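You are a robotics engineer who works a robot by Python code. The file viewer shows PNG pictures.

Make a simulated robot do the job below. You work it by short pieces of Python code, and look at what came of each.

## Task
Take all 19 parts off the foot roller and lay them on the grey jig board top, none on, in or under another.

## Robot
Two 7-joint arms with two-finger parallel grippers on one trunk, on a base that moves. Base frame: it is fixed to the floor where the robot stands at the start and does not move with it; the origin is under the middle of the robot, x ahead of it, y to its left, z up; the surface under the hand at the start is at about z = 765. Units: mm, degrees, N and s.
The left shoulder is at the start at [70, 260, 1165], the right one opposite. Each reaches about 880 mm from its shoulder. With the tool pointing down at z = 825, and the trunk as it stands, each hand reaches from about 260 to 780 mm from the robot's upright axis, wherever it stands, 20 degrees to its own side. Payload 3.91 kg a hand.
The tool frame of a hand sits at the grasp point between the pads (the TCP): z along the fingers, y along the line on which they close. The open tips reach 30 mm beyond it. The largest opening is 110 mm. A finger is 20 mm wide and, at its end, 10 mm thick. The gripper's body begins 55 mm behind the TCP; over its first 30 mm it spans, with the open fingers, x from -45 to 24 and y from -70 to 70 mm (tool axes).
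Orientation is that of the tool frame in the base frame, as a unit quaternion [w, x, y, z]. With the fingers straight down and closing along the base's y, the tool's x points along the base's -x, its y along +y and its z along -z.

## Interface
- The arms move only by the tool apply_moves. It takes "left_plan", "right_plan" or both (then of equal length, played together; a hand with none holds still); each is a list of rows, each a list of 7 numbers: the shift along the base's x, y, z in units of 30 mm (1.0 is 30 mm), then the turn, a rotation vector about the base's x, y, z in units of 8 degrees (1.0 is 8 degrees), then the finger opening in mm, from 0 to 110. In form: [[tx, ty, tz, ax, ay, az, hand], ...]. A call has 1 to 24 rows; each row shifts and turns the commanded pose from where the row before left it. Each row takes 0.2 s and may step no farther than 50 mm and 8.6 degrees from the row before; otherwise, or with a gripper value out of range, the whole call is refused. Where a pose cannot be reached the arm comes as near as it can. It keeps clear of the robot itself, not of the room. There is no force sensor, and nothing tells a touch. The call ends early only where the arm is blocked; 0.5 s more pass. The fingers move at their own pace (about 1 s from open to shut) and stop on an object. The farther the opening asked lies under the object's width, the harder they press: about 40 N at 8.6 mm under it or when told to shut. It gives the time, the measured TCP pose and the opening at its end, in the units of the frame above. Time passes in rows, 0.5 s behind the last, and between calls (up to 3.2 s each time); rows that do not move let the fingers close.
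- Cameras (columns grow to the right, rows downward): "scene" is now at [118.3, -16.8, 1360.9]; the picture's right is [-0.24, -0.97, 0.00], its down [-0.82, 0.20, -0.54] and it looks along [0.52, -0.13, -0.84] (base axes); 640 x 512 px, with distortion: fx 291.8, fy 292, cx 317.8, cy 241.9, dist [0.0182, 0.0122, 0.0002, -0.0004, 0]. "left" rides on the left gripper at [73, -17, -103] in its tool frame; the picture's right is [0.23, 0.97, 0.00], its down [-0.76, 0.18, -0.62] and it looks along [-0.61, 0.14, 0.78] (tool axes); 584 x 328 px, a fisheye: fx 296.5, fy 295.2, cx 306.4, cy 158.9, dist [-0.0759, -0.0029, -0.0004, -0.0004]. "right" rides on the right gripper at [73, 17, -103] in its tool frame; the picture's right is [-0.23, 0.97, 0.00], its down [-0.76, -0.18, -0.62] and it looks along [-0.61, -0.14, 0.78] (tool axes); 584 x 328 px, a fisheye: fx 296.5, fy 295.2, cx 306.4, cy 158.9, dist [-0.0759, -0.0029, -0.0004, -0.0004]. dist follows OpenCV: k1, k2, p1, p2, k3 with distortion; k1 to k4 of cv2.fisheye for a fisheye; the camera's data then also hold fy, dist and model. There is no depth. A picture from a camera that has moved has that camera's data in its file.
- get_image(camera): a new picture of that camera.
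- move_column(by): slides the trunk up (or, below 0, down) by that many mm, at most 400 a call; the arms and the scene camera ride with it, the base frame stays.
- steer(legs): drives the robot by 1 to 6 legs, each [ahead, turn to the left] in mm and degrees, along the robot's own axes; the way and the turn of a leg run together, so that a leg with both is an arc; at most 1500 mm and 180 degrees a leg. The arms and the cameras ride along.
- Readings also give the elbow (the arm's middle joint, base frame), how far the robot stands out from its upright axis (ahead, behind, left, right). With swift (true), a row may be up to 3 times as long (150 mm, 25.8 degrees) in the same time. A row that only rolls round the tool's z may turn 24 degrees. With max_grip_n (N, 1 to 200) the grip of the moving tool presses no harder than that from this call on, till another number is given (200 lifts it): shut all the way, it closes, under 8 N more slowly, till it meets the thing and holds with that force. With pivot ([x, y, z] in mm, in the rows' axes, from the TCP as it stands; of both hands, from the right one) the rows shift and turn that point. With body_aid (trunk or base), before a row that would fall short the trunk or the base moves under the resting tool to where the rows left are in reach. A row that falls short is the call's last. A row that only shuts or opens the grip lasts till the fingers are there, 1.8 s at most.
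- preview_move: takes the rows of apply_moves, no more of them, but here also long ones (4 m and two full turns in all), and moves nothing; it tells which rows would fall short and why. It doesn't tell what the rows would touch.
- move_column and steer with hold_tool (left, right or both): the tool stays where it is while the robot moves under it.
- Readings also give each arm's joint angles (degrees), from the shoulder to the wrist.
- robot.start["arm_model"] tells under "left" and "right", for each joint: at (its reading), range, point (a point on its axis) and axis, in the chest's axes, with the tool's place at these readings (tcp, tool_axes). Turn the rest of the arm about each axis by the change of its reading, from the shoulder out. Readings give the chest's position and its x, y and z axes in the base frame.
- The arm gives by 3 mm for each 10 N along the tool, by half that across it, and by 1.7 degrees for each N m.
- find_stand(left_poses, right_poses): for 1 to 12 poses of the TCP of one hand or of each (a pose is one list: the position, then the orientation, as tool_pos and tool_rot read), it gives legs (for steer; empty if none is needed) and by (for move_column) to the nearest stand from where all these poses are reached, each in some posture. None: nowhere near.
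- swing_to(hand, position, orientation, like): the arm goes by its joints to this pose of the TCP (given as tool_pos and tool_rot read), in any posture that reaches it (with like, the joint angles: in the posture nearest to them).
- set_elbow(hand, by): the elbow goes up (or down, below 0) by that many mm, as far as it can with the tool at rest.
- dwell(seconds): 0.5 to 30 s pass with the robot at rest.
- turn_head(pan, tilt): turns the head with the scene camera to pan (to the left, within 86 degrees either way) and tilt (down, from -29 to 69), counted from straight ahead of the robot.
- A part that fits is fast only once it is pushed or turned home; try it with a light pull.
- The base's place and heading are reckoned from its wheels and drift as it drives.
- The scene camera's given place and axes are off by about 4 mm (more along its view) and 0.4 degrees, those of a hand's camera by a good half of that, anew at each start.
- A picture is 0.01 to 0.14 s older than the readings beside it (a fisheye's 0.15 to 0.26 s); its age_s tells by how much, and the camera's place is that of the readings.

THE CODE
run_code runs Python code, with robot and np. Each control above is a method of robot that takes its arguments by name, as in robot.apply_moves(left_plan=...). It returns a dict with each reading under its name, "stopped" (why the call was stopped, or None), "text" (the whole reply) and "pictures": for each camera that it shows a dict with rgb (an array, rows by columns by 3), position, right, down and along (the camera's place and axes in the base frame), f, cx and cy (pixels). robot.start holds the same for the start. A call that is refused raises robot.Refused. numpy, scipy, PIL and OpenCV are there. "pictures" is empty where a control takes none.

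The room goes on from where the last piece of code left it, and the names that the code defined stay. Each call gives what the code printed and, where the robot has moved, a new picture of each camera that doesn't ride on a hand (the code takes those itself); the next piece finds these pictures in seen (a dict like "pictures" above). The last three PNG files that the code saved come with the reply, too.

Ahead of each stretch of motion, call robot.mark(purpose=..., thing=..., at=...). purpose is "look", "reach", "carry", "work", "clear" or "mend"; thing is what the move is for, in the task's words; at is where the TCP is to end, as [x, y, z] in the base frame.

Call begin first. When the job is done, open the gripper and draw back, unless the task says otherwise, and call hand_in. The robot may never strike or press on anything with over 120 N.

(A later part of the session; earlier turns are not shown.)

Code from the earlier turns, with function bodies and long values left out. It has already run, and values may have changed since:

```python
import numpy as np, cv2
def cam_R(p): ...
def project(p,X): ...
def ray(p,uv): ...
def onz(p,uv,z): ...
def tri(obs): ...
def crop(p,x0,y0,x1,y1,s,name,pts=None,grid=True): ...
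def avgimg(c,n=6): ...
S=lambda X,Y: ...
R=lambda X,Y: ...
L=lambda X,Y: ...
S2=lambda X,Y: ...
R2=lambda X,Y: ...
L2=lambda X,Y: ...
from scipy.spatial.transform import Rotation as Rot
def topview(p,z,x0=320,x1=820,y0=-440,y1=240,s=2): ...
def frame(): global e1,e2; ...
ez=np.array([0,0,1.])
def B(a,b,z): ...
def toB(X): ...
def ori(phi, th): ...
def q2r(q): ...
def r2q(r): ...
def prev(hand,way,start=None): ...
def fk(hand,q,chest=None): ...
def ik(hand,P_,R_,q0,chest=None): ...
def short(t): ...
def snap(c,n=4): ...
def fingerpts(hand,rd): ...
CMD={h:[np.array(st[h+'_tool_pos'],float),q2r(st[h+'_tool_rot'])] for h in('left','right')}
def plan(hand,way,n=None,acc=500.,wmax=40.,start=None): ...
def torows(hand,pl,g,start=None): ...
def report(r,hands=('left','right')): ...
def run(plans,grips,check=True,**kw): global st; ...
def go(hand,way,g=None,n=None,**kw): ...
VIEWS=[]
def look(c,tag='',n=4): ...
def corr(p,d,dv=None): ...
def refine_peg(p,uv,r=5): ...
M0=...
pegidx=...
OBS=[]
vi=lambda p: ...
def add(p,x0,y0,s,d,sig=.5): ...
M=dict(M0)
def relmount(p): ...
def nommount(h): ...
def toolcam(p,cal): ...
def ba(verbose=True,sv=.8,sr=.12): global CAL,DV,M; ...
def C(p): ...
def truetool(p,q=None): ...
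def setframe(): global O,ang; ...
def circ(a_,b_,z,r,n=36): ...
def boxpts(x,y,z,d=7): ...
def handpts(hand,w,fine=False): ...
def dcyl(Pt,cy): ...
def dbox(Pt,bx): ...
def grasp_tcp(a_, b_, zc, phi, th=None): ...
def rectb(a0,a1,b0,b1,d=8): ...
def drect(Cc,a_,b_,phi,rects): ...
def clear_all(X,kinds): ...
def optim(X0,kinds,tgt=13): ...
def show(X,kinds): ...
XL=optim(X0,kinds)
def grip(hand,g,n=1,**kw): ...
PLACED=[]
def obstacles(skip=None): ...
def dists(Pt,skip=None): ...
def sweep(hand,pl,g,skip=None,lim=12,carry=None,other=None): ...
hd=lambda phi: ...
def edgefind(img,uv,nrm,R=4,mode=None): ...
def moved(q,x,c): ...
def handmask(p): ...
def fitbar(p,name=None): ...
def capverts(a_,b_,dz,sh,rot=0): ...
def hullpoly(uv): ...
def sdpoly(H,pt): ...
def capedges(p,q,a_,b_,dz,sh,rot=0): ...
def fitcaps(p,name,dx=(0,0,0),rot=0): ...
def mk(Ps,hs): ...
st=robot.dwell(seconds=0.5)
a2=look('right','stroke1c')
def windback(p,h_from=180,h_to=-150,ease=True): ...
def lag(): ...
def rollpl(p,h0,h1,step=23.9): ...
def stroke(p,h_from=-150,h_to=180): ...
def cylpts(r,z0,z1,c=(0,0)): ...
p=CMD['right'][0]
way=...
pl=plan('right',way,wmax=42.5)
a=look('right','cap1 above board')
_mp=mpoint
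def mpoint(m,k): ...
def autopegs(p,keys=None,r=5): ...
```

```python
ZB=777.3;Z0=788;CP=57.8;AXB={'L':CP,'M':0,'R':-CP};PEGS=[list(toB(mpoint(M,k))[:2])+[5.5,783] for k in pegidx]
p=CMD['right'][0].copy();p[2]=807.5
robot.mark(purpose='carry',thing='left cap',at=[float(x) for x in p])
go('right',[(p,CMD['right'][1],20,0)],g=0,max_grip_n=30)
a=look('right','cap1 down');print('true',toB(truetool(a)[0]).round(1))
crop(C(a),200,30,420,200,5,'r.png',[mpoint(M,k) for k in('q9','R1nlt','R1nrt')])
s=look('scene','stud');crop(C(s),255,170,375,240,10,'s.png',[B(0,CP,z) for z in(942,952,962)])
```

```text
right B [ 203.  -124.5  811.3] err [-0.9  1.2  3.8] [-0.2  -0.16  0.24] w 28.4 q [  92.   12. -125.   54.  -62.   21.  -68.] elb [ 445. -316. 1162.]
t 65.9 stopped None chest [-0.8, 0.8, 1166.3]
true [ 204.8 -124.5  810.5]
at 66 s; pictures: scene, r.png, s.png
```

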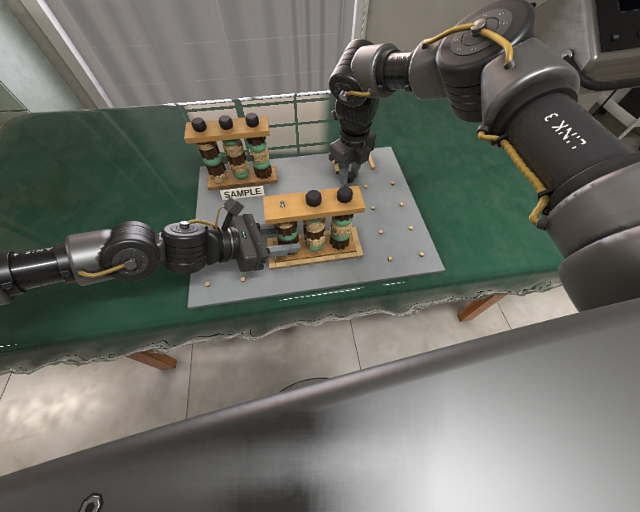

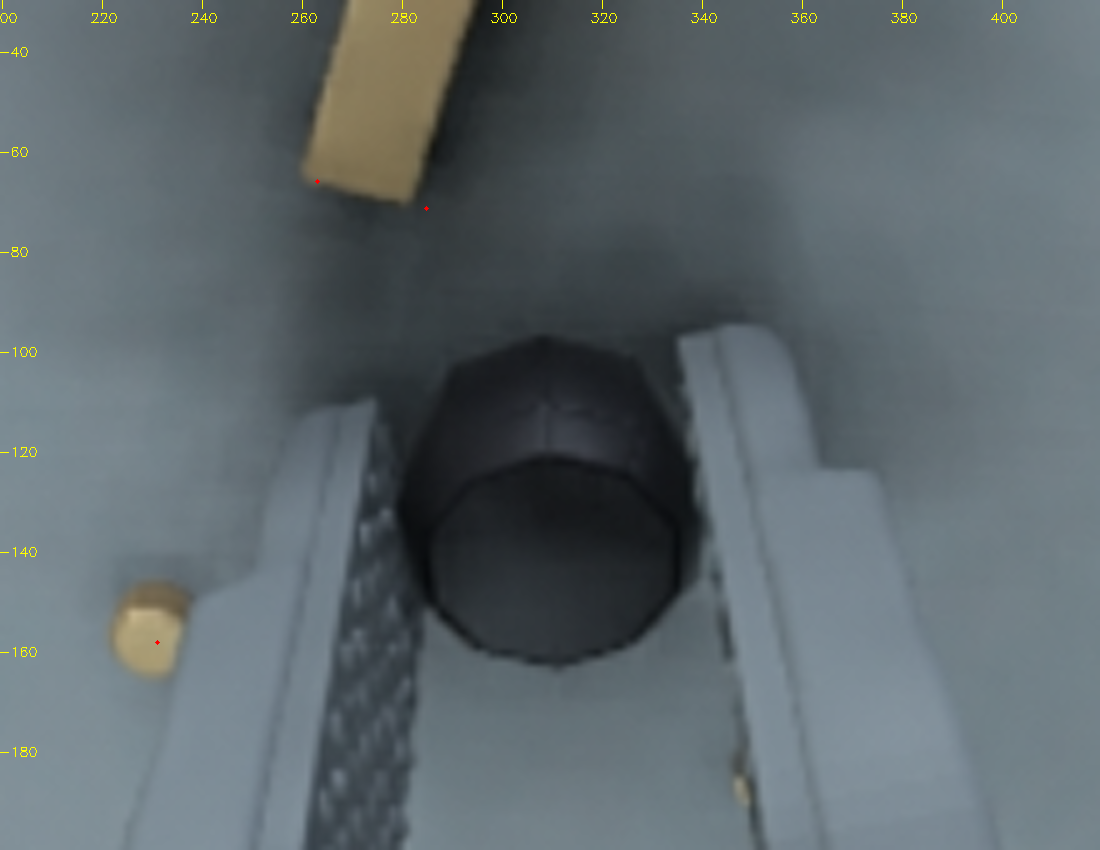

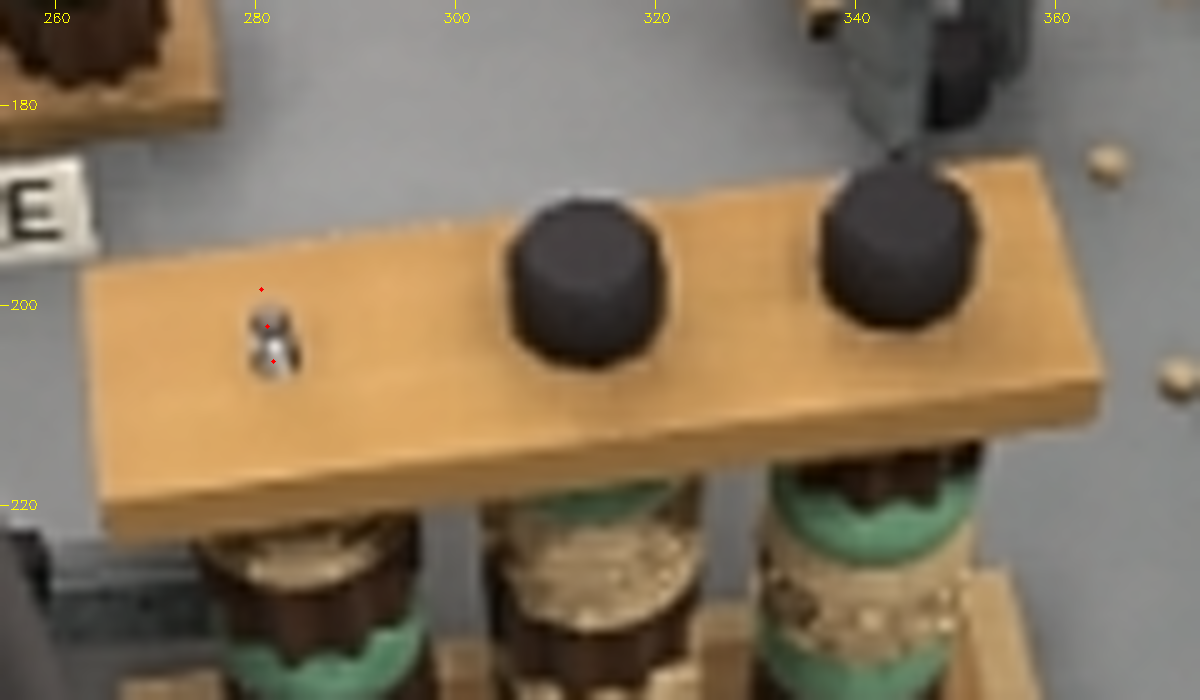

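```python
ZB=778.3;AXTOP=955
PLACED.append(('cap1',204,-125,15,20))
def cat(*pls): return (np.vstack([p[0] for p in pls]),Rot.concatenate([p[1] for p in pls]))
def one(p,r): return (np.array([p]),Rot.concatenate([r]))
p=CMD['right'][0].copy();p[2]=811;r_=CMD['right'][1]
robot.mark(purpose='clear',thing='left cap',at=[float(x) for x in p+25*ez])
run({'right':cat(one(p,r_),one(p,r_))},{'right':[0,40]},max_grip_n=30)
OFFR=-0.5*e1-0.6*e2
way=[(p+26*ez,ori(27,0),110,10),(B(150,-90,975),ori(-45,0),200,70),(B(0,0,1030)+OFFR,ori(-130,0),200,22),(B(0,0,975.5)+OFFR,ori(-150,0),100,0)]
pl=plan('right',way,wmax=42.8,acc=600)
PLACED+=[('capM',0,0,15,962-ZB),('capR',0,-CP,15,962-ZB)];sweep('right',pl,40);PLACED=PLACED[:-2]
print(len(pl[0]))
```

```text
right B [ 202.9 -124.7  811.9] err [-1.   1.   0.9] [-0.2  -0.16  0.24] w 39.6 q [  93.   12. -125.   55.  -62.   21.  -68.] elb [ 444. -317. 1163.]
t 66.6 stopped None chest [-0.5, 0.7, 1166.1]
right 24 rows; near: {('fing', 'cap1'): (4.5, 0), ('fing', 'board'): (8.2, 0), ('fing', 'capM'): (4.7, 23), ('fing', 'bar'): (4.5, 23), ('fing', 'capR'): (11.1, 23)}
24
at 67 s; pictures: scene
```

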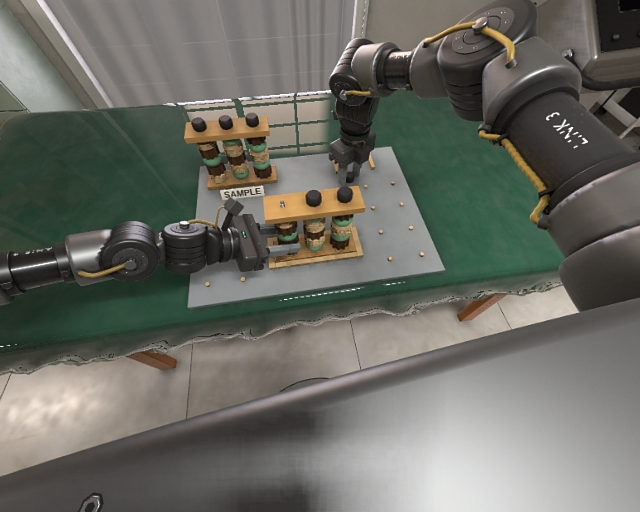

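```python
way=[(p+26*ez,ori(27,0),110,10),(B(150,-90,980),ori(-45,0),200,70),(B(0,0,1035)+OFFR,ori(-130,0),190,22),(B(0,0,975.5)+OFFR,ori(-150,0),90,0)]
pl=plan('right',way,wmax=42.8,acc=600);print(len(pl[0]))
if len(pl[0])>24:
    way[1]=(way[1][0],ori(-42,0),220,70);way[2]=(way[2][0],ori(-122,0),200,22);pl=plan('right',way,wmax=42.9,acc=700);print(len(pl[0]))
robot.mark(purpose='reach',thing='middle cap',at=[float(x) for x in way[-1][0]])
run({'right':pl},{'right':42})
a=look('right','capM');print('true',toB(truetool(a)[0]).round(1))
crop(C(a),190,20,430,230,5,'r.png',circ(0,0,962.3,12)+[B(0,CP,954)])
```

```text
24
right B [-3.000e-01  4.000e-01  9.769e+02] err [0.3 1.  1.4] [ 0.11  0.02 -0.  ] w 41.6 q [ 115.   13. -110.  111.  -68.   17.  163.] elb [ 415. -316. 1316.]
t 71.8 stopped None chest [0.2, -0.8, 1165.9]
true [-2.00e-01 -1.00e-01  9.75e+02]
at 72 s; pictures: scene, r.png
```

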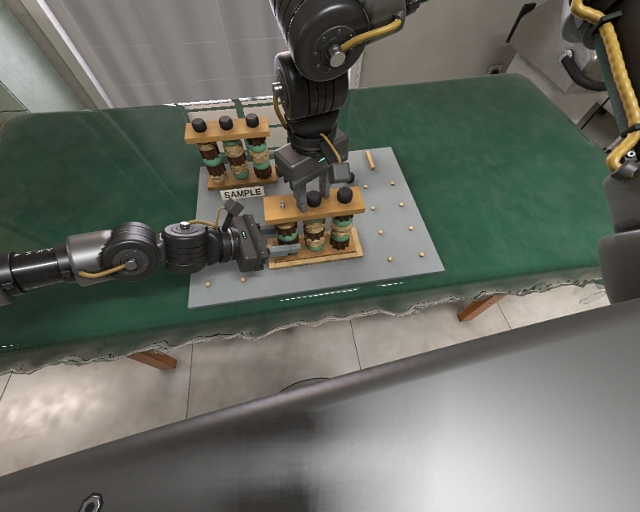

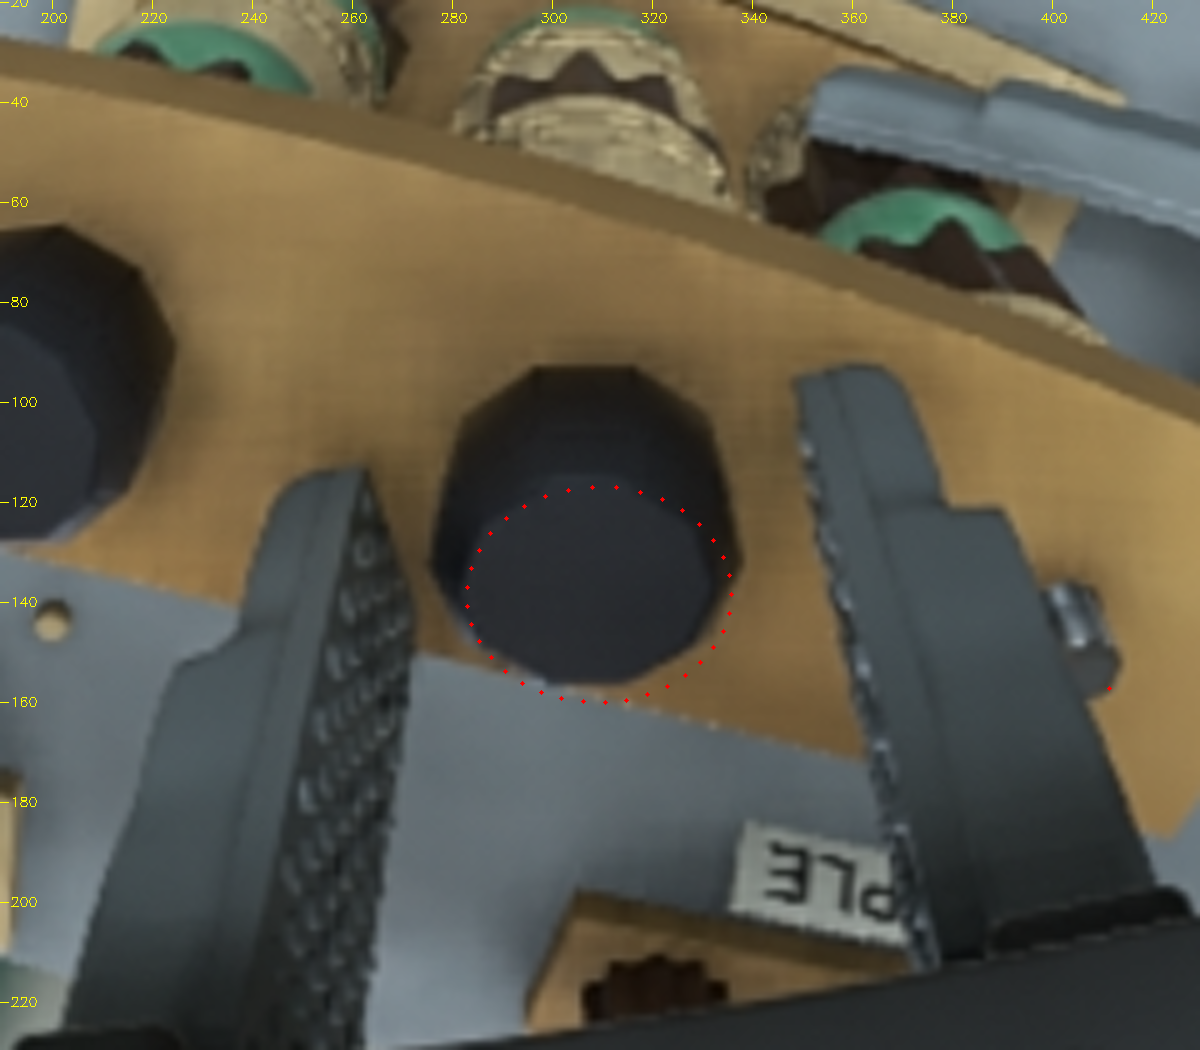

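```python
def stroke(p,h_from=-150,h_to=180,close=None):
    Ps,hs=rollpl(p,h_from,h_to)
    pre=[close] if close is not None else []
    pl=mk(pre+[p]+Ps,[h_from]*(len(pre)+1)+hs)
    return run({'right':pl},{'right':0},max_grip_n=30)
p=CMD['right'][0].copy()-0.6*e1-0.3*e2;zc=975.0;p[2]=zc
robot.mark(purpose='work',thing='middle cap: unscrew it',at=[float(x) for x in p+5*ez])
stroke(p+2*ez,-150,180,close=p.copy());total=330
a=look('right','M1',1);print('true',toB(truetool(a)[0]).round(1))
crop(C(a),190,20,430,230,4,'r.png',circ(0,0,963.2,12)+[B(0,CP,954)])
for h0,h1,up in((-150,180,2),(-150,180,2),(-144,180,2),(-144,20,5)):
    zc+=.9;p[2]=zc
    windback(p.copy(),180,h0);stroke(p+up*ez,h0,h1);total+=h1-h0
l,a=lag();print('total',total,'lag',round(l,1))
crop(C(a),190,20,430,230,4,'r2.png',circ(0,0,966.5,12)+[B(0,CP,954)])
```

```text
right B [ -1.6  -1.1 976.6] err [-0.5 -0.1 -0.4] [-0.12 -0.11  0.13] w 28.6 q [ 128.    6. -131.  113.  -44.   22. -162.] elb [ 381. -275. 1383.]
t 76.4 stopped None chest [1.4, 0.4, 1166.3]
true [ 4.000e-01 -5.000e-01  9.775e+02]
right B [-8.00e-01  1.50e+00  9.76e+02] err [0.5 2.4 0.1] [-0.02  0.11  0.13] w 28.3 q [ 114.   13. -108.  111.  -70.   17.  162.] elb [ 418. -318. 1305.]
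t 81.4 stopped None chest [0.2, -0.1, 1165.9]
right B [-1.300e+00 -7.000e-01  9.776e+02] err [-0.2  0.2 -0.3] [-0.11  0.01  0.13] w 28.3 q [ 127.    7. -128.  113.  -46.   22. -163.] elb [ 383. -283. 1376.]
t 85.3 stopped None chest [0.2, 0.4, 1164.7]
right B [ -1.8  -1.1 977.9] err [-0.7 -0.1  1.1] [ 0.25 -0.06  0.25] w 27.7 q [ 113.   14. -107.  111.  -71.   17.  162.] elb [ 418. -323. 1302.]
t 90.5 stopped None chest [-1.0, 0.7, 1163.7]
right B [-2.700e+00 -9.000e-01  9.785e+02] err [-1.6  0.2 -0.3] [ 0.45 -0.25  0.02] w 27.7 q [ 127.    7. -129.  113.  -46.   22. -163.] elb [ 382. -281. 1380.]
t 94.2 stopped None chest [-0.1, 0.5, 1166.7]
right B [ -2.7  -1.1 978.4] err [-1.6 -0.   0.7] [ 0.03 -0.11  0.14] w 27.8 q [ 114.   14. -108.  111.  -71.   17.  156.] elb [ 418. -322. 1306.]
t 98.9 stopped None chest [0.3, -0.5, 1163.5]
right B [ -2.1  -1.4 978.9] err [-1.1 -0.4 -0.8] [-0.12 -0.11  0.25] w 27.9 q [ 128.    7. -129.  113.  -45.   22. -163.] elb [ 384. -281. 1380.]
t 102.5 stopped None chest [1.5, 0.2, 1163.9]
right B [-7.000e-01 -1.400e+00  9.795e+02] err [ 0.3 -0.5  0.9] [0.   0.   0.14] w 27.9 q [ 114.   13. -108.  111.  -70.   17.  156.] elb [ 417. -321. 1310.]
t 107.1 stopped None chest [-0.2, 0.4, 1165.4]
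right B [-1.500e+00 -2.000e-01  9.836e+02] err [-0.3  0.8  0. ] [-0.2  -0.26 -0.01] w 27.9 q [ 122.   10. -120.  112.  -56.   21.   -5.] elb [ 397. -300. 1355.]
t 109.5 stopped None chest [-0.3, 0.3, 1165.4]
total 1478 lag 0.1
at 109 s; pictures: scene, r.png, r2.png
```

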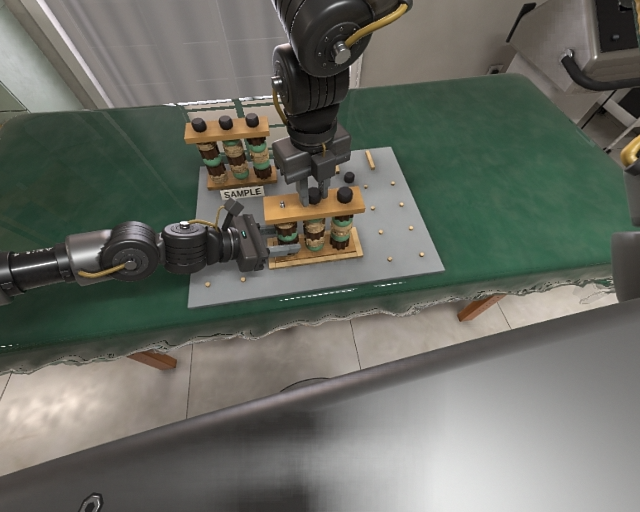

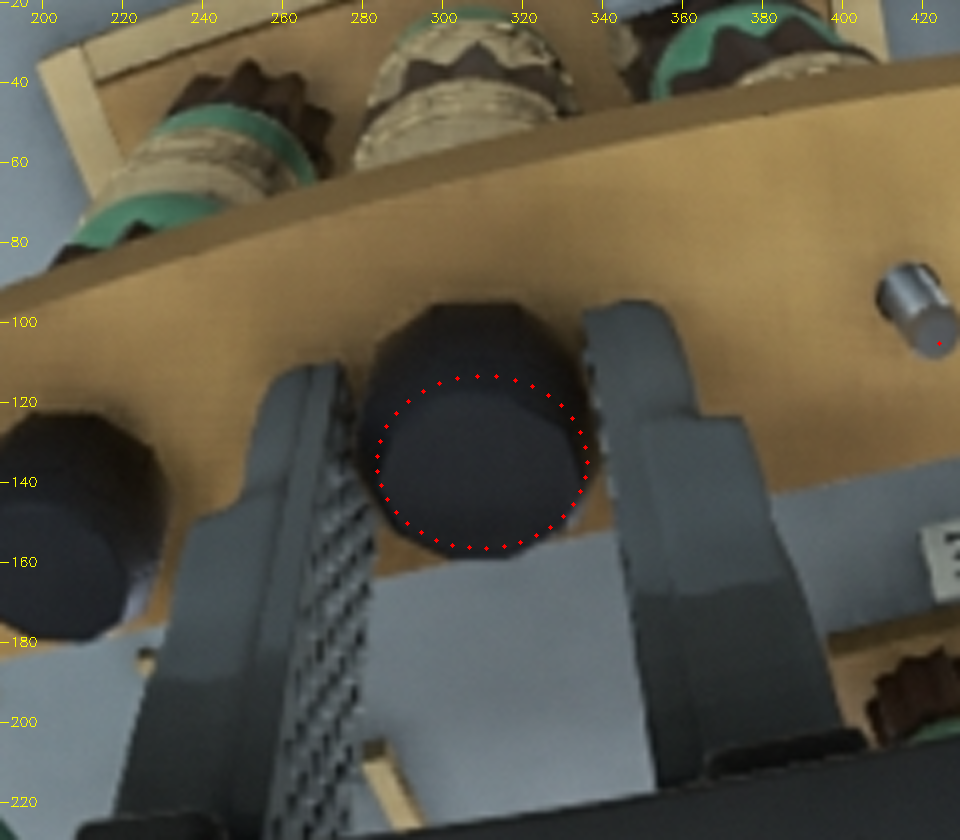

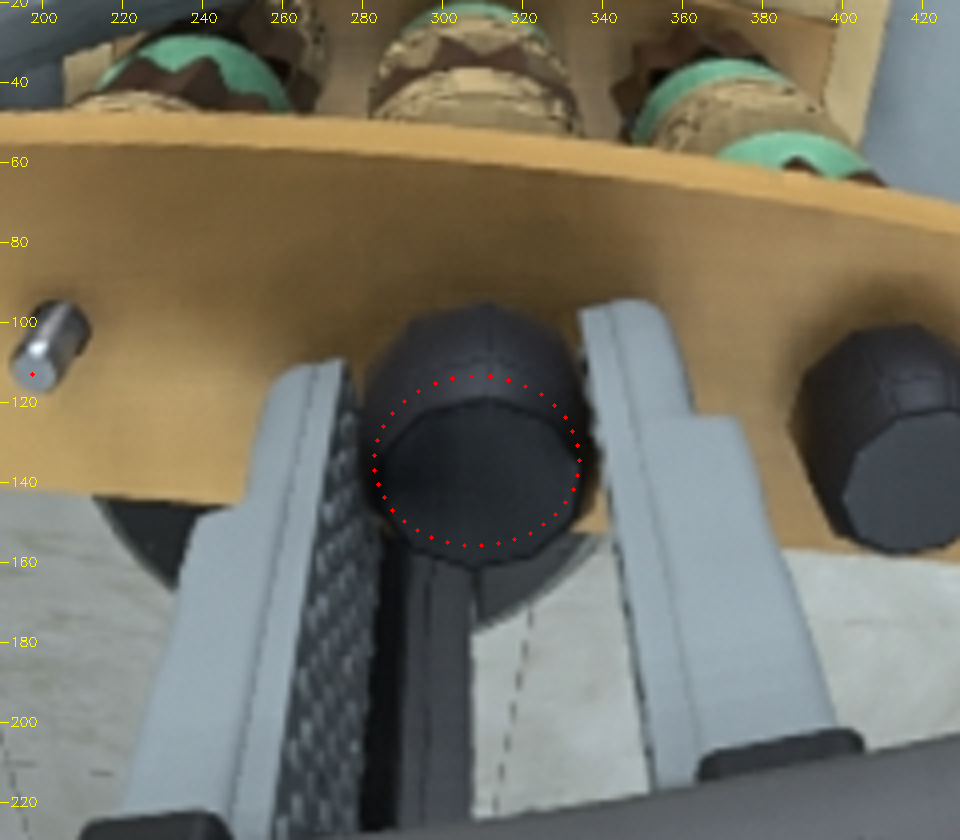

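```python
p=CMD['right'][0]
tg=B(204,-185,810.8)
way=[(p+30*ez,ori(20,0),90,10),(B(150,-130,995),ori(10,0),200,80),(tg+45*ez,ori(0,0),200,25),(tg,ori(0,0),70,0)]
pl=plan('right',way);sweep('right',pl,28,carry=cylpts(15,13,33))
robot.mark(purpose='carry',thing='middle cap',at=[float(x) for x in tg])
run({'right':pl},{'right':0},max_grip_n=30)
print('true',toB(truetool(look('right','capM down',1))[0]).round(1))
robot.mark(purpose='clear',thing='middle cap',at=[float(x) for x in tg+25*ez])
grip('right',40,max_grip_n=30);PLACED.append(('cap2',204,-185,15,20))
OFFR=-0.9*e1-0.7*e2
way=[(tg+30*ez,ori(0,0),110,10),(B(150,-150,985),ori(-8,0),200,70),(B(0,-CP,1035)+OFFR,ori(-18,0),190,22),(B(0,-CP,975)+OFFR,ori(-18,0),80,0)]
pl=plan('right',way)
PLACED+=[('capR',0,-CP,15,962-ZB)];sweep('right',pl,42);PLACED=PLACED[:-1]
robot.mark(purpose='reach',thing='right cap',at=[float(x) for x in way[-1][0]])
run({'right':pl},{'right':42})
a=look('right','capR');print('true',toB(truetool(a)[0]).round(1))
crop(C(a),190,20,430,230,5,'r.png',circ(0,-CP,962.3,12)+[B(0,0,954)])
```

```text
right 14 rows; near: {('fing', 'axleM'): (8.3, 0), ('load', 'axleM'): (7.6, 0), ('fing', 'board'): (2.5, 13), ('load', 'board'): (-0.5, 13)}
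right B [ 203.9 -184.8  810.5] err [-0.   0.2 -0.3] [0.01 0.11 0.13] w 27.9 q [  94.   19. -127.   58.  -61.   22.  -42.] elb [ 437. -359. 1168.]
t 112.6 stopped None chest [-0.0, 1.0, 1157.5]
true [ 205.6 -184.9  810.8]
right B [ 203.5 -184.6  810.9] err [-0.4  0.4  0.1] [0.01 0.11 0.13] w 39.7 q [  94.   19. -127.   58.  -61.   22.  -42.] elb [ 436. -361. 1168.]
t 113.3 stopped None chest [-0.1, 1.1, 1157.5]
right 14 rows; near: {('fing', 'cap2'): (6.0, 0), ('fing', 'board'): (7.5, 0), ('fing', 'capR'): (5.1, 13), ('fing', 'bar'): (4.0, 13)}
right B [ -1.3 -57.  973.9] err [-0.3  1.6 -1.1] [-0.31  0.18 -0.01] w 42.0 q [ 118.   20. -114.  117.  -66.   17.   28.] elb [ 398. -366. 1321.]
t 116.6 stopped None chest [-0.8, 0.2, 1165.1]
true [-1.000e-01 -5.520e+01  9.741e+02]
at 117 s; pictures: scene, r.png
```

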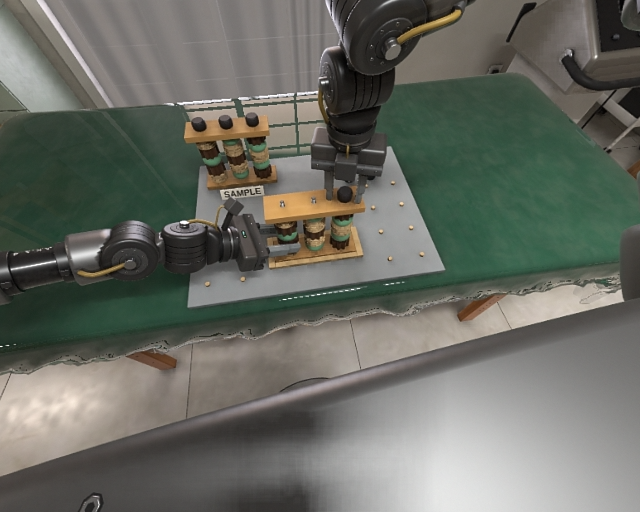

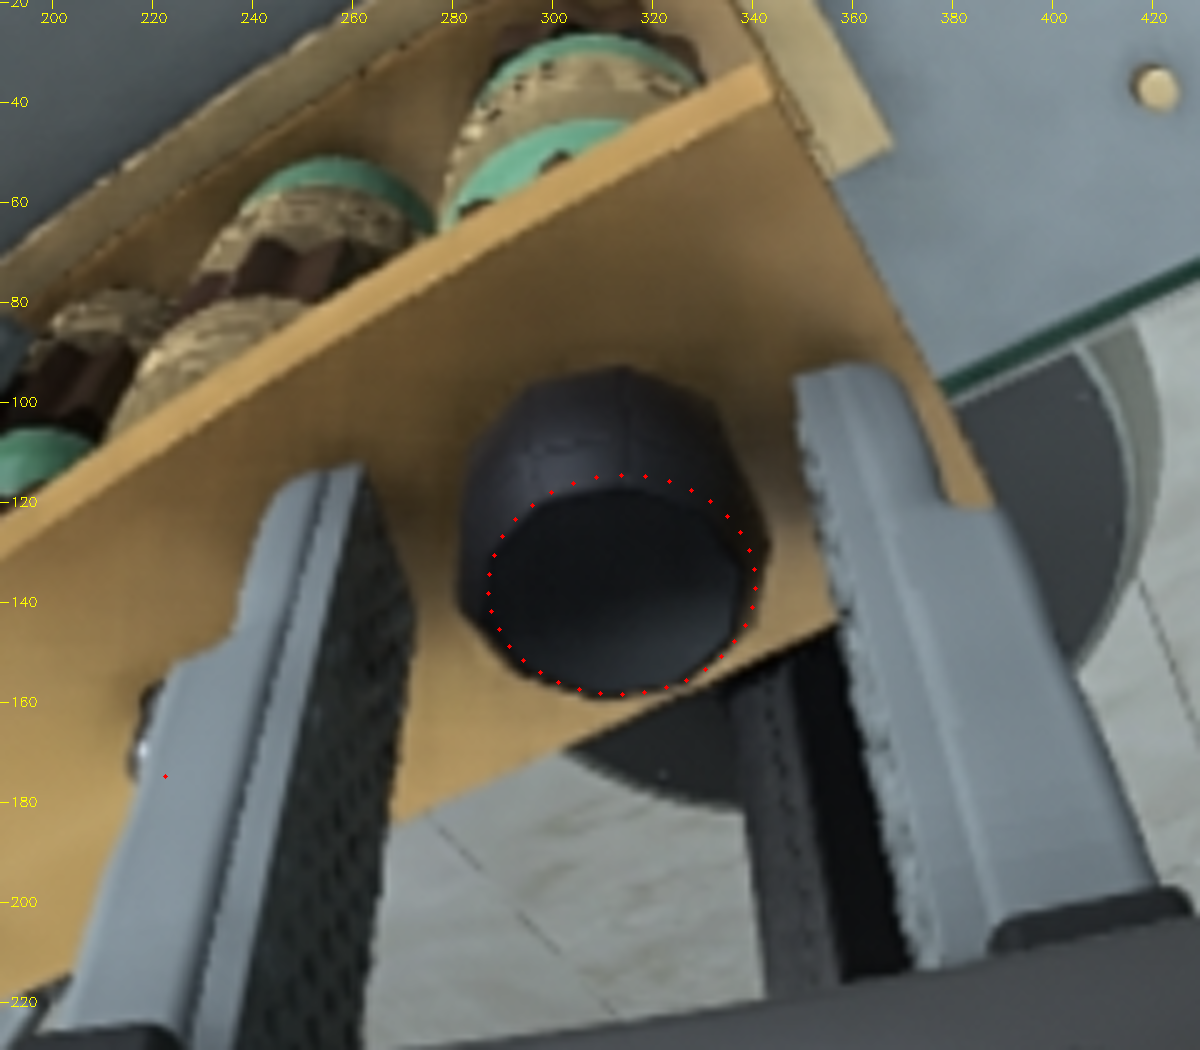

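```python
p=CMD['right'][0].copy()+0.3*e2;zc=975.0;p[2]=zc
robot.mark(purpose='work',thing='right cap: unscrew it',at=[float(x) for x in p+8*ez])
stroke(p+1.5*ez,-18,180,close=p.copy());total=198;zc+=.55-.9
for h0,h1,up in((-144,180,1.5),(-144,180,1.5),(-144,180,1.5),(-144,180,4.5)):
    zc+=.9;p[2]=zc
    windback(p.copy(),180,h0);stroke(p+up*ez,h0,h1);total+=h1-h0
l,a=lag();print('total',total,'lag',round(l,1))
crop(C(a),190,20,460,230,4,'r2.png',circ(0,-CP,966.5,12)+[B(0,0,954),mpoint(M,'bar_nr'),mpoint(M,'bar_fr')])
```

```text
right B [-3.000e-01 -5.780e+01  9.763e+02] err [ 0.7  0.4 -0.2] [ 0.33 -0.24  0.02] w 28.1 q [ 125.   17. -126.  118.  -54.   18. -168.] elb [ 384. -349. 1360.]
t 120.0 stopped None chest [-0.4, 0.1, 1165.2]
right B [ 4.000e-01 -5.850e+01  9.756e+02] err [ 1.3 -0.4  0.1] [ 0.06 -0.22 -0.19] w 28.1 q [ 115.   22. -110.  117.  -70.   16.  154.] elb [ 404. -372. 1311.]
t 124.7 stopped None chest [0.1, 1.4, 1163.6]
right B [-3.00e-01 -5.79e+01  9.77e+02] err [ 0.6  0.3 -0. ] [-0.02 -0.34  0.02] w 28.1 q [ 127.   16. -129.  118.  -50.   19. -168.] elb [ 377. -340. 1371.]
t 128.3 stopped None chest [0.2, 1.0, 1163.8]
right B [ -1.6 -58.2 977.4] err [-0.7  0.1  1. ] [ 0.17 -0.19 -0.22] w 28.1 q [ 115.   22. -110.  117.  -70.   16.  154.] elb [ 399. -374. 1311.]
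t 133.1 stopped None chest [0.0, 1.4, 1164.1]
right B [ -1.  -57.9 978.6] err [-0.1  0.4  0.7] [-0.01 -0.23  0.02] w 28.1 q [ 128.   15. -130.  118.  -49.   19. -168.] elb [ 377. -336. 1376.]
t 136.6 stopped None chest [-1.8, 0.5, 1163.3]
right B [ -2.  -57.  976.1] err [-1.   1.3 -1.2] [ 0.09 -0.33 -0.33] w 28.1 q [ 115.   22. -110.  117.  -70.   16.  154.] elb [ 400. -376. 1307.]
t 141.8 stopped None chest [-2.0, 0.9, 1163.1]
right B [ -2.2 -59.3 977.6] err [-1.4 -0.9 -1.2] [-0.02 -0.34 -0.21] w 28.1 q [ 127.   16. -130.  119.  -50.   19. -167.] elb [ 377. -338. 1374.]
t 145.3 stopped None chest [0.1, -0.5, 1165.7]
right B [ -1.7 -59.  977.2] err [-0.9 -0.7 -1. ] [-0.08 -0.14 -0.22] w 28.1 q [ 115.   22. -110.  117.  -70.   16.  154.] elb [ 401. -373. 1311.]
t 150.4 stopped None chest [-0.1, -0.6, 1166.0]
right B [ -2.1 -57.4 984.3] err [-1.1  0.9  1.6] [ 0.1  -0.35  0.02] w 28.1 q [ 127.   16. -129.  118.  -50.   20. -168.] elb [ 377. -341. 1373.]
t 153.9 stopped None chest [-0.0, -0.6, 1165.2]
total 1494 lag 0.9
at 154 s; pictures: scene, r2.png
```

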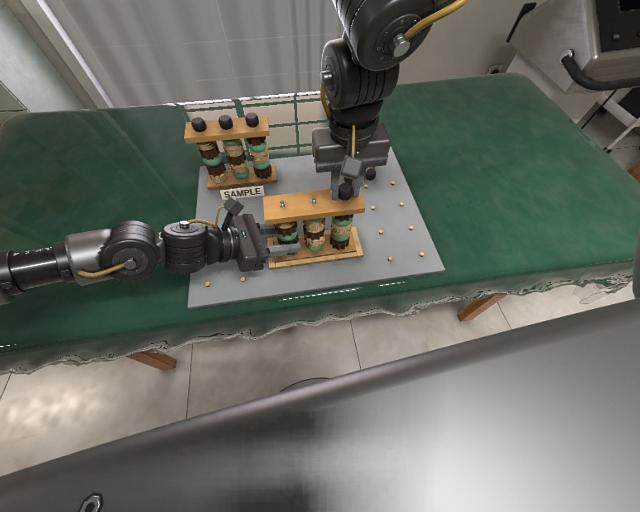

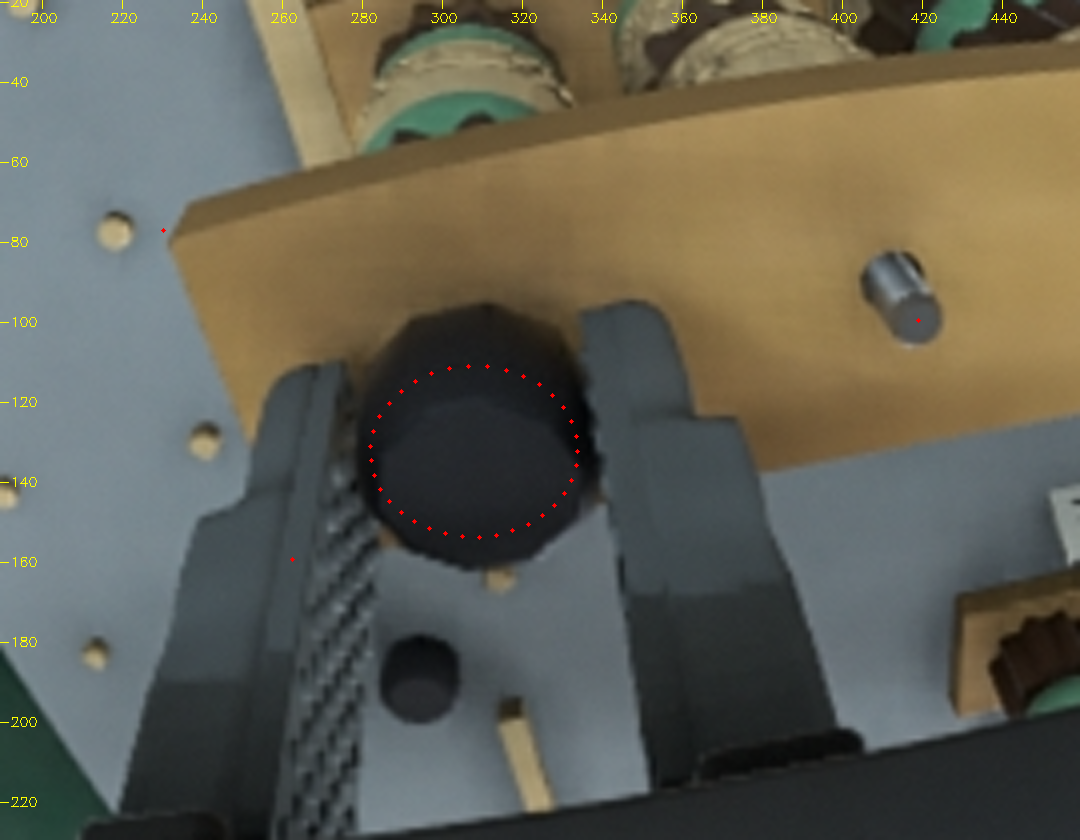

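```python
p=CMD['right'][0]
tg=B(212,-246,810.4)
way=[(p+30*ez,ori(177,0),90,10),(B(150,-185,995),ori(130,0),200,80),(tg+45*ez,ori(92,0),200,25),(tg,ori(90,0),70,0)]
pl=plan('right',way);sweep('right',pl,38,carry=cylpts(15,13,33))
robot.mark(purpose='carry',thing='right cap',at=[float(x) for x in tg])
run({'right':pl},{'right':0},max_grip_n=30)
print('true',toB(truetool(look('right','capR down',1))[0]).round(1))
robot.mark(purpose='clear',thing='right cap',at=[float(x) for x in tg+25*ez])
grip('right',38,max_grip_n=30);PLACED.append(('cap3',212,-246,15,20))
BAR=[(-28,28,-92,92,928.3,942.2)]
OFFR=-0.7*e1-0.7*e2
way=[(tg+40*ez,ori(90,0),110,12),(B(165,-170,985),ori(90,0),200,70),(B(0,0,1025)+OFFR,ori(90,0),190,25),(B(0,0,960.5)+OFFR,ori(90,0),70,0)]
pl=plan('right',way);g=np.where(pl[0][:,2]<850,38,70).astype(float);g[3:]=70
sweep('right',pl,g)
robot.mark(purpose='reach',thing='top bar',at=[float(x) for x in way[-1][0]])
run({'right':pl},{'right':g})
a=look('right','bar');print('true',toB(truetool(a)[0]).round(1))
crop(C(a),170,0,450,230,4,'r.png',[B(0,0,954),B(0,CP,954),B(0,-CP,954)]+[B(s*28,b_,942.2) for s in(-1,1) for b_ in range(-92,93,8)])
```

```text
right 16 rows; near: {('load', 'axleR'): (8.0, 0), ('fing', 'peg'): (6.9, 15), ('fing', 'board'): (2.1, 15), ('load', 'board'): (-0.9, 15)}
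right B [ 211.1 -247.1  810.6] err [-1.  -1.   0.2] [-0.42 -0.22 -0.09] w 28.1 q [  94.   23. -131.   54.  -58.   25. -138.] elb [ 428. -384. 1169.]
t 157.4 stopped None chest [-0.0, -0.4, 1165.4]
true [ 211.8 -246.3  810. ]
right B [ 212.3 -246.8  810.5] err [ 0.2 -0.8  0.1] [-0.18 -0.32 -0.09] w 37.8 q [  94.   23. -131.   54.  -58.   25. -137.] elb [ 430. -386. 1167.]
t 158.2 stopped None chest [-0.0, -0.4, 1165.4]
right 17 rows; near: {('fing', 'peg'): (7.6, 0), ('fing', 'cap3'): (4.0, 0), ('fing', 'board'): (6.9, 0), ('fing', 'bar'): (6.3, 16)}
right B [-0.000e+00 -2.000e-01  9.595e+02] err [ 0.7  0.4 -1. ] [-0.17 -0.15 -0.09] w 69.9 q [ 113.   12. -111.  111.  -67.   16.  -77.] elb [ 420. -312. 1301.]
t 162.0 stopped None chest [-0.0, -0.4, 1165.6]
true [ 1.300e+00 -1.000e-01  9.603e+02]
at 162 s; pictures: scene, r.png
```

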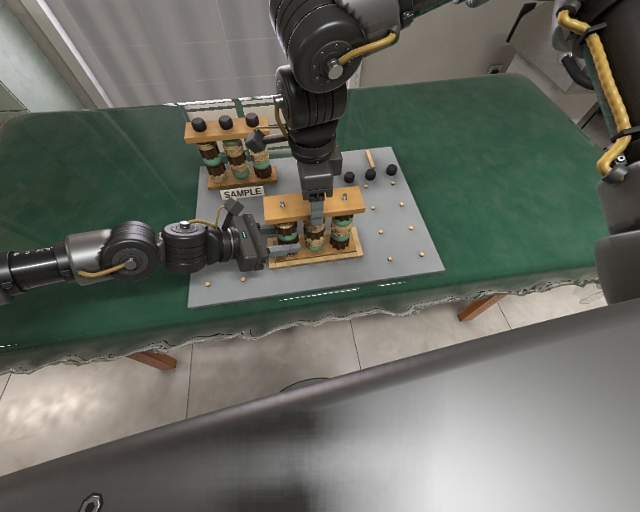

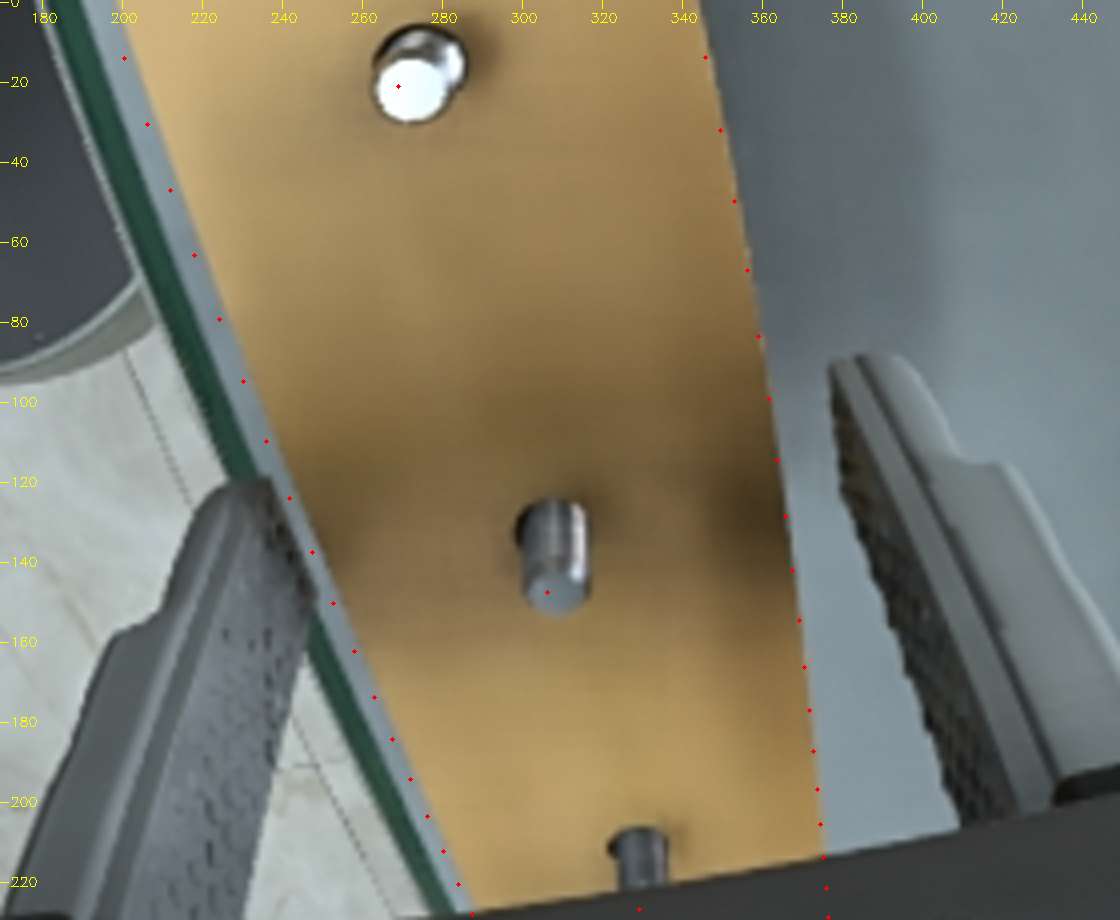

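```python
p,r_=CMD['right']
robot.mark(purpose='carry',thing='top bar',at=[float(x) for x in B(187,-33,811)])
pl=cat(one(p,r_),plan('right',[(p+38*ez,r_,45,0)]))
run({'right':pl},{'right':0},max_grip_n=22);report(st,['left'])
a=look('right','bar up');print('true',toB(truetool(a)[0]).round(1))
s=look('scene','bar up');crop(C(s),250,160,380,275,8,'s.png',[B(0,b_,954) for b_ in(-CP,0,CP)]+[mpoint(M,k) for k in('in_nl','in_nr')])
crop(C(a),170,0,450,230,4,'r.png')
```

```text
right B [-1.500e+00 -1.000e-01  9.978e+02] err [-0.7  0.7 -0.7] [-0.25 -0.23 -0.09] w 55.8 q [ 117.   13. -109.  111.  -69.   20.  -77.] elb [ 408. -315. 1329.]
t 164.5 stopped None chest [-0.0, -0.3, 1165.6]
left B [ -3.5  69.3 841.9] err [-0.3  0.5  5.2] [-0.59 -0.1   0.21] w 44.6 q [  66.   32. -101.  108.   -7.   -6. -117.] elb [ 375.  436. 1024.]
t 164.5 stopped None chest [-0.0, -0.3, 1165.6]
true [-6.000e-01 -2.000e-01  9.983e+02]
at 164 s; pictures: scene, s.png, r.png
```

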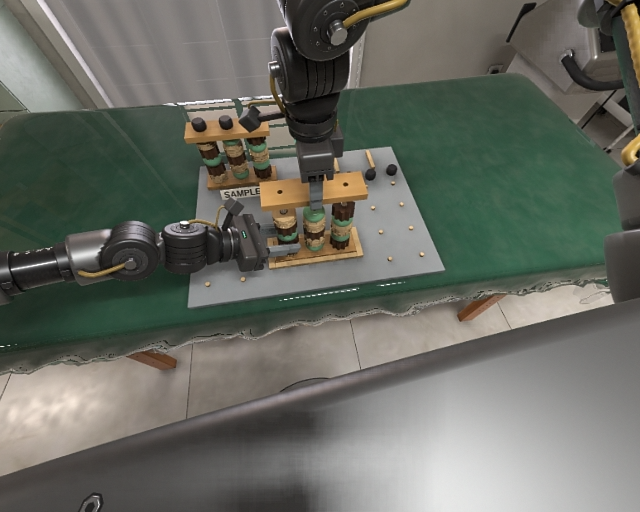

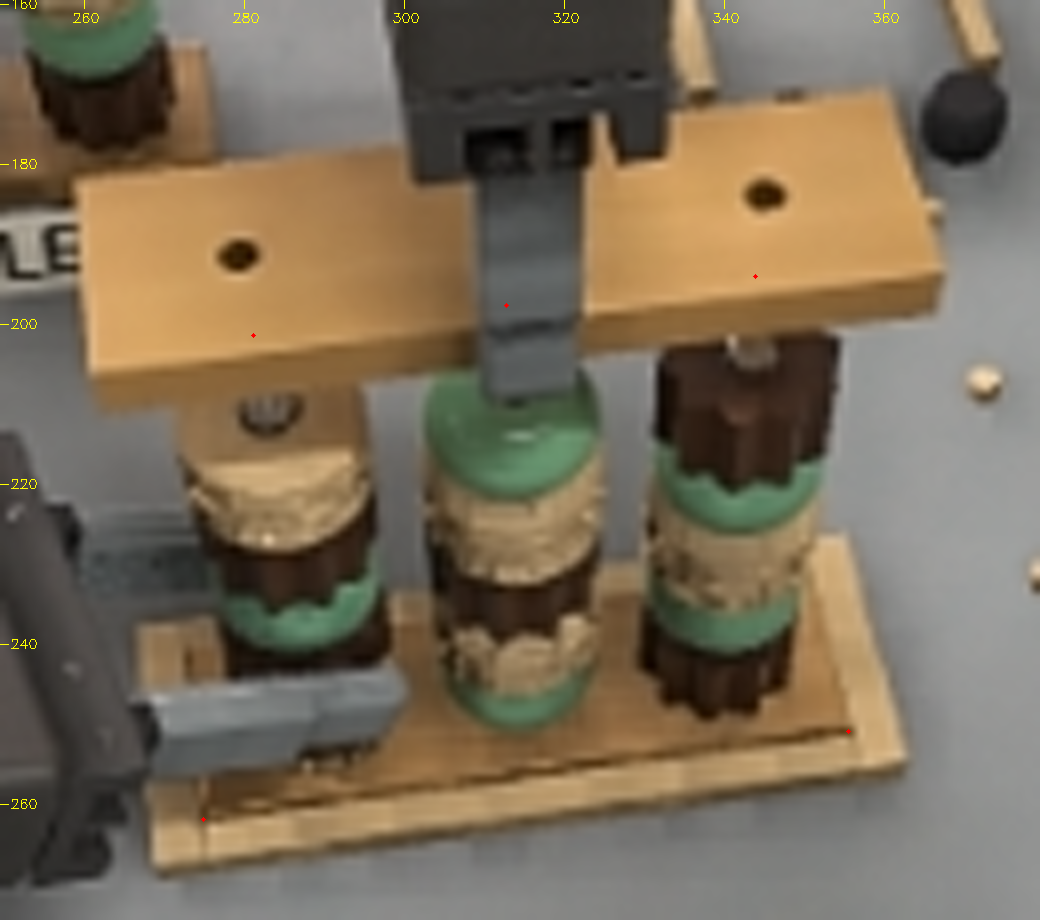

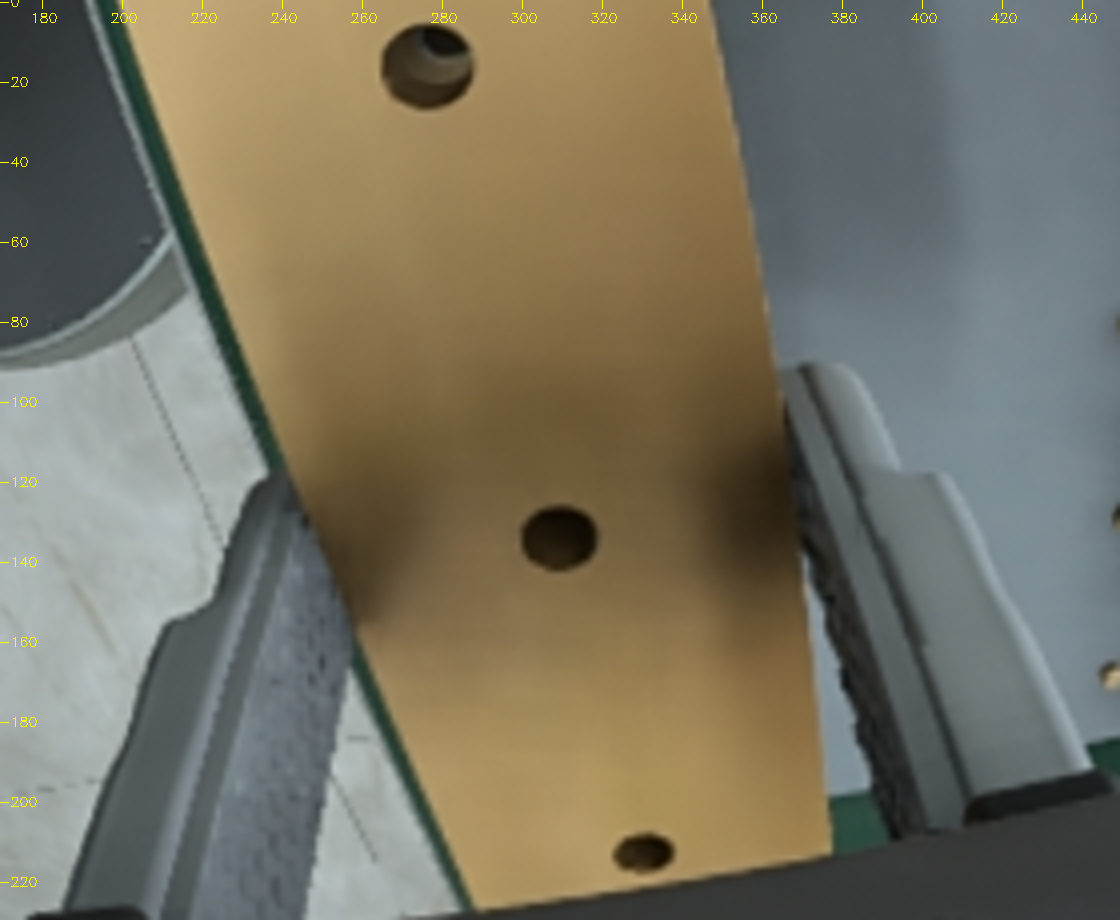

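```python
BAR=[]
p,r_=CMD['right']
tg=B(187,-33,808.8)
way=[(p+12*ez+15*e1,ori(86,0),120,15),(B(175,-36,1005),ori(18,0),170,45),(tg+50*ez,ori(5,0),170,25),(tg,ori(5,0),55,0)]
pl=plan('right',way);sweep('right',pl,56,carry=boxpts((-92,92),(-28,28),(18,32),4),lim=20)
run({'right':pl},{'right':0},max_grip_n=22)
a=look('right','bar down');print('true',toB(truetool(a)[0]).round(1))
crop(C(a),0,0,584,328,2,'r.png')
```

```text
right 19 rows; near: {('load', 'axleL'): (14.3, 0), ('load', 'axleM'): (14.3, 0), ('load', 'axleR'): (14.3, 0), ('load', 'otherhand'): (25.5, 0), ('fing', 'board'): (0.5, 18), ('load', 'board'): (-1.5, 18), ('fing', 'peg'): (15.3, 18), ('load', 'table'): (11.8, 18), ('fing', 'table'): (13.8, 18)}
right B [189.2 -31.7 808.9] err [2.3 1.1 0.1] [-0.23  0.   -0.17] w 55.8 q [  91.    2. -122.   50.  -65.   21.  -38.] elb [ 449. -250. 1153.]
t 168.5 stopped None chest [0.1, -0.3, 1165.3]
true [189.7 -31.8 808.6]
at 169 s; pictures: scene, r.png
```

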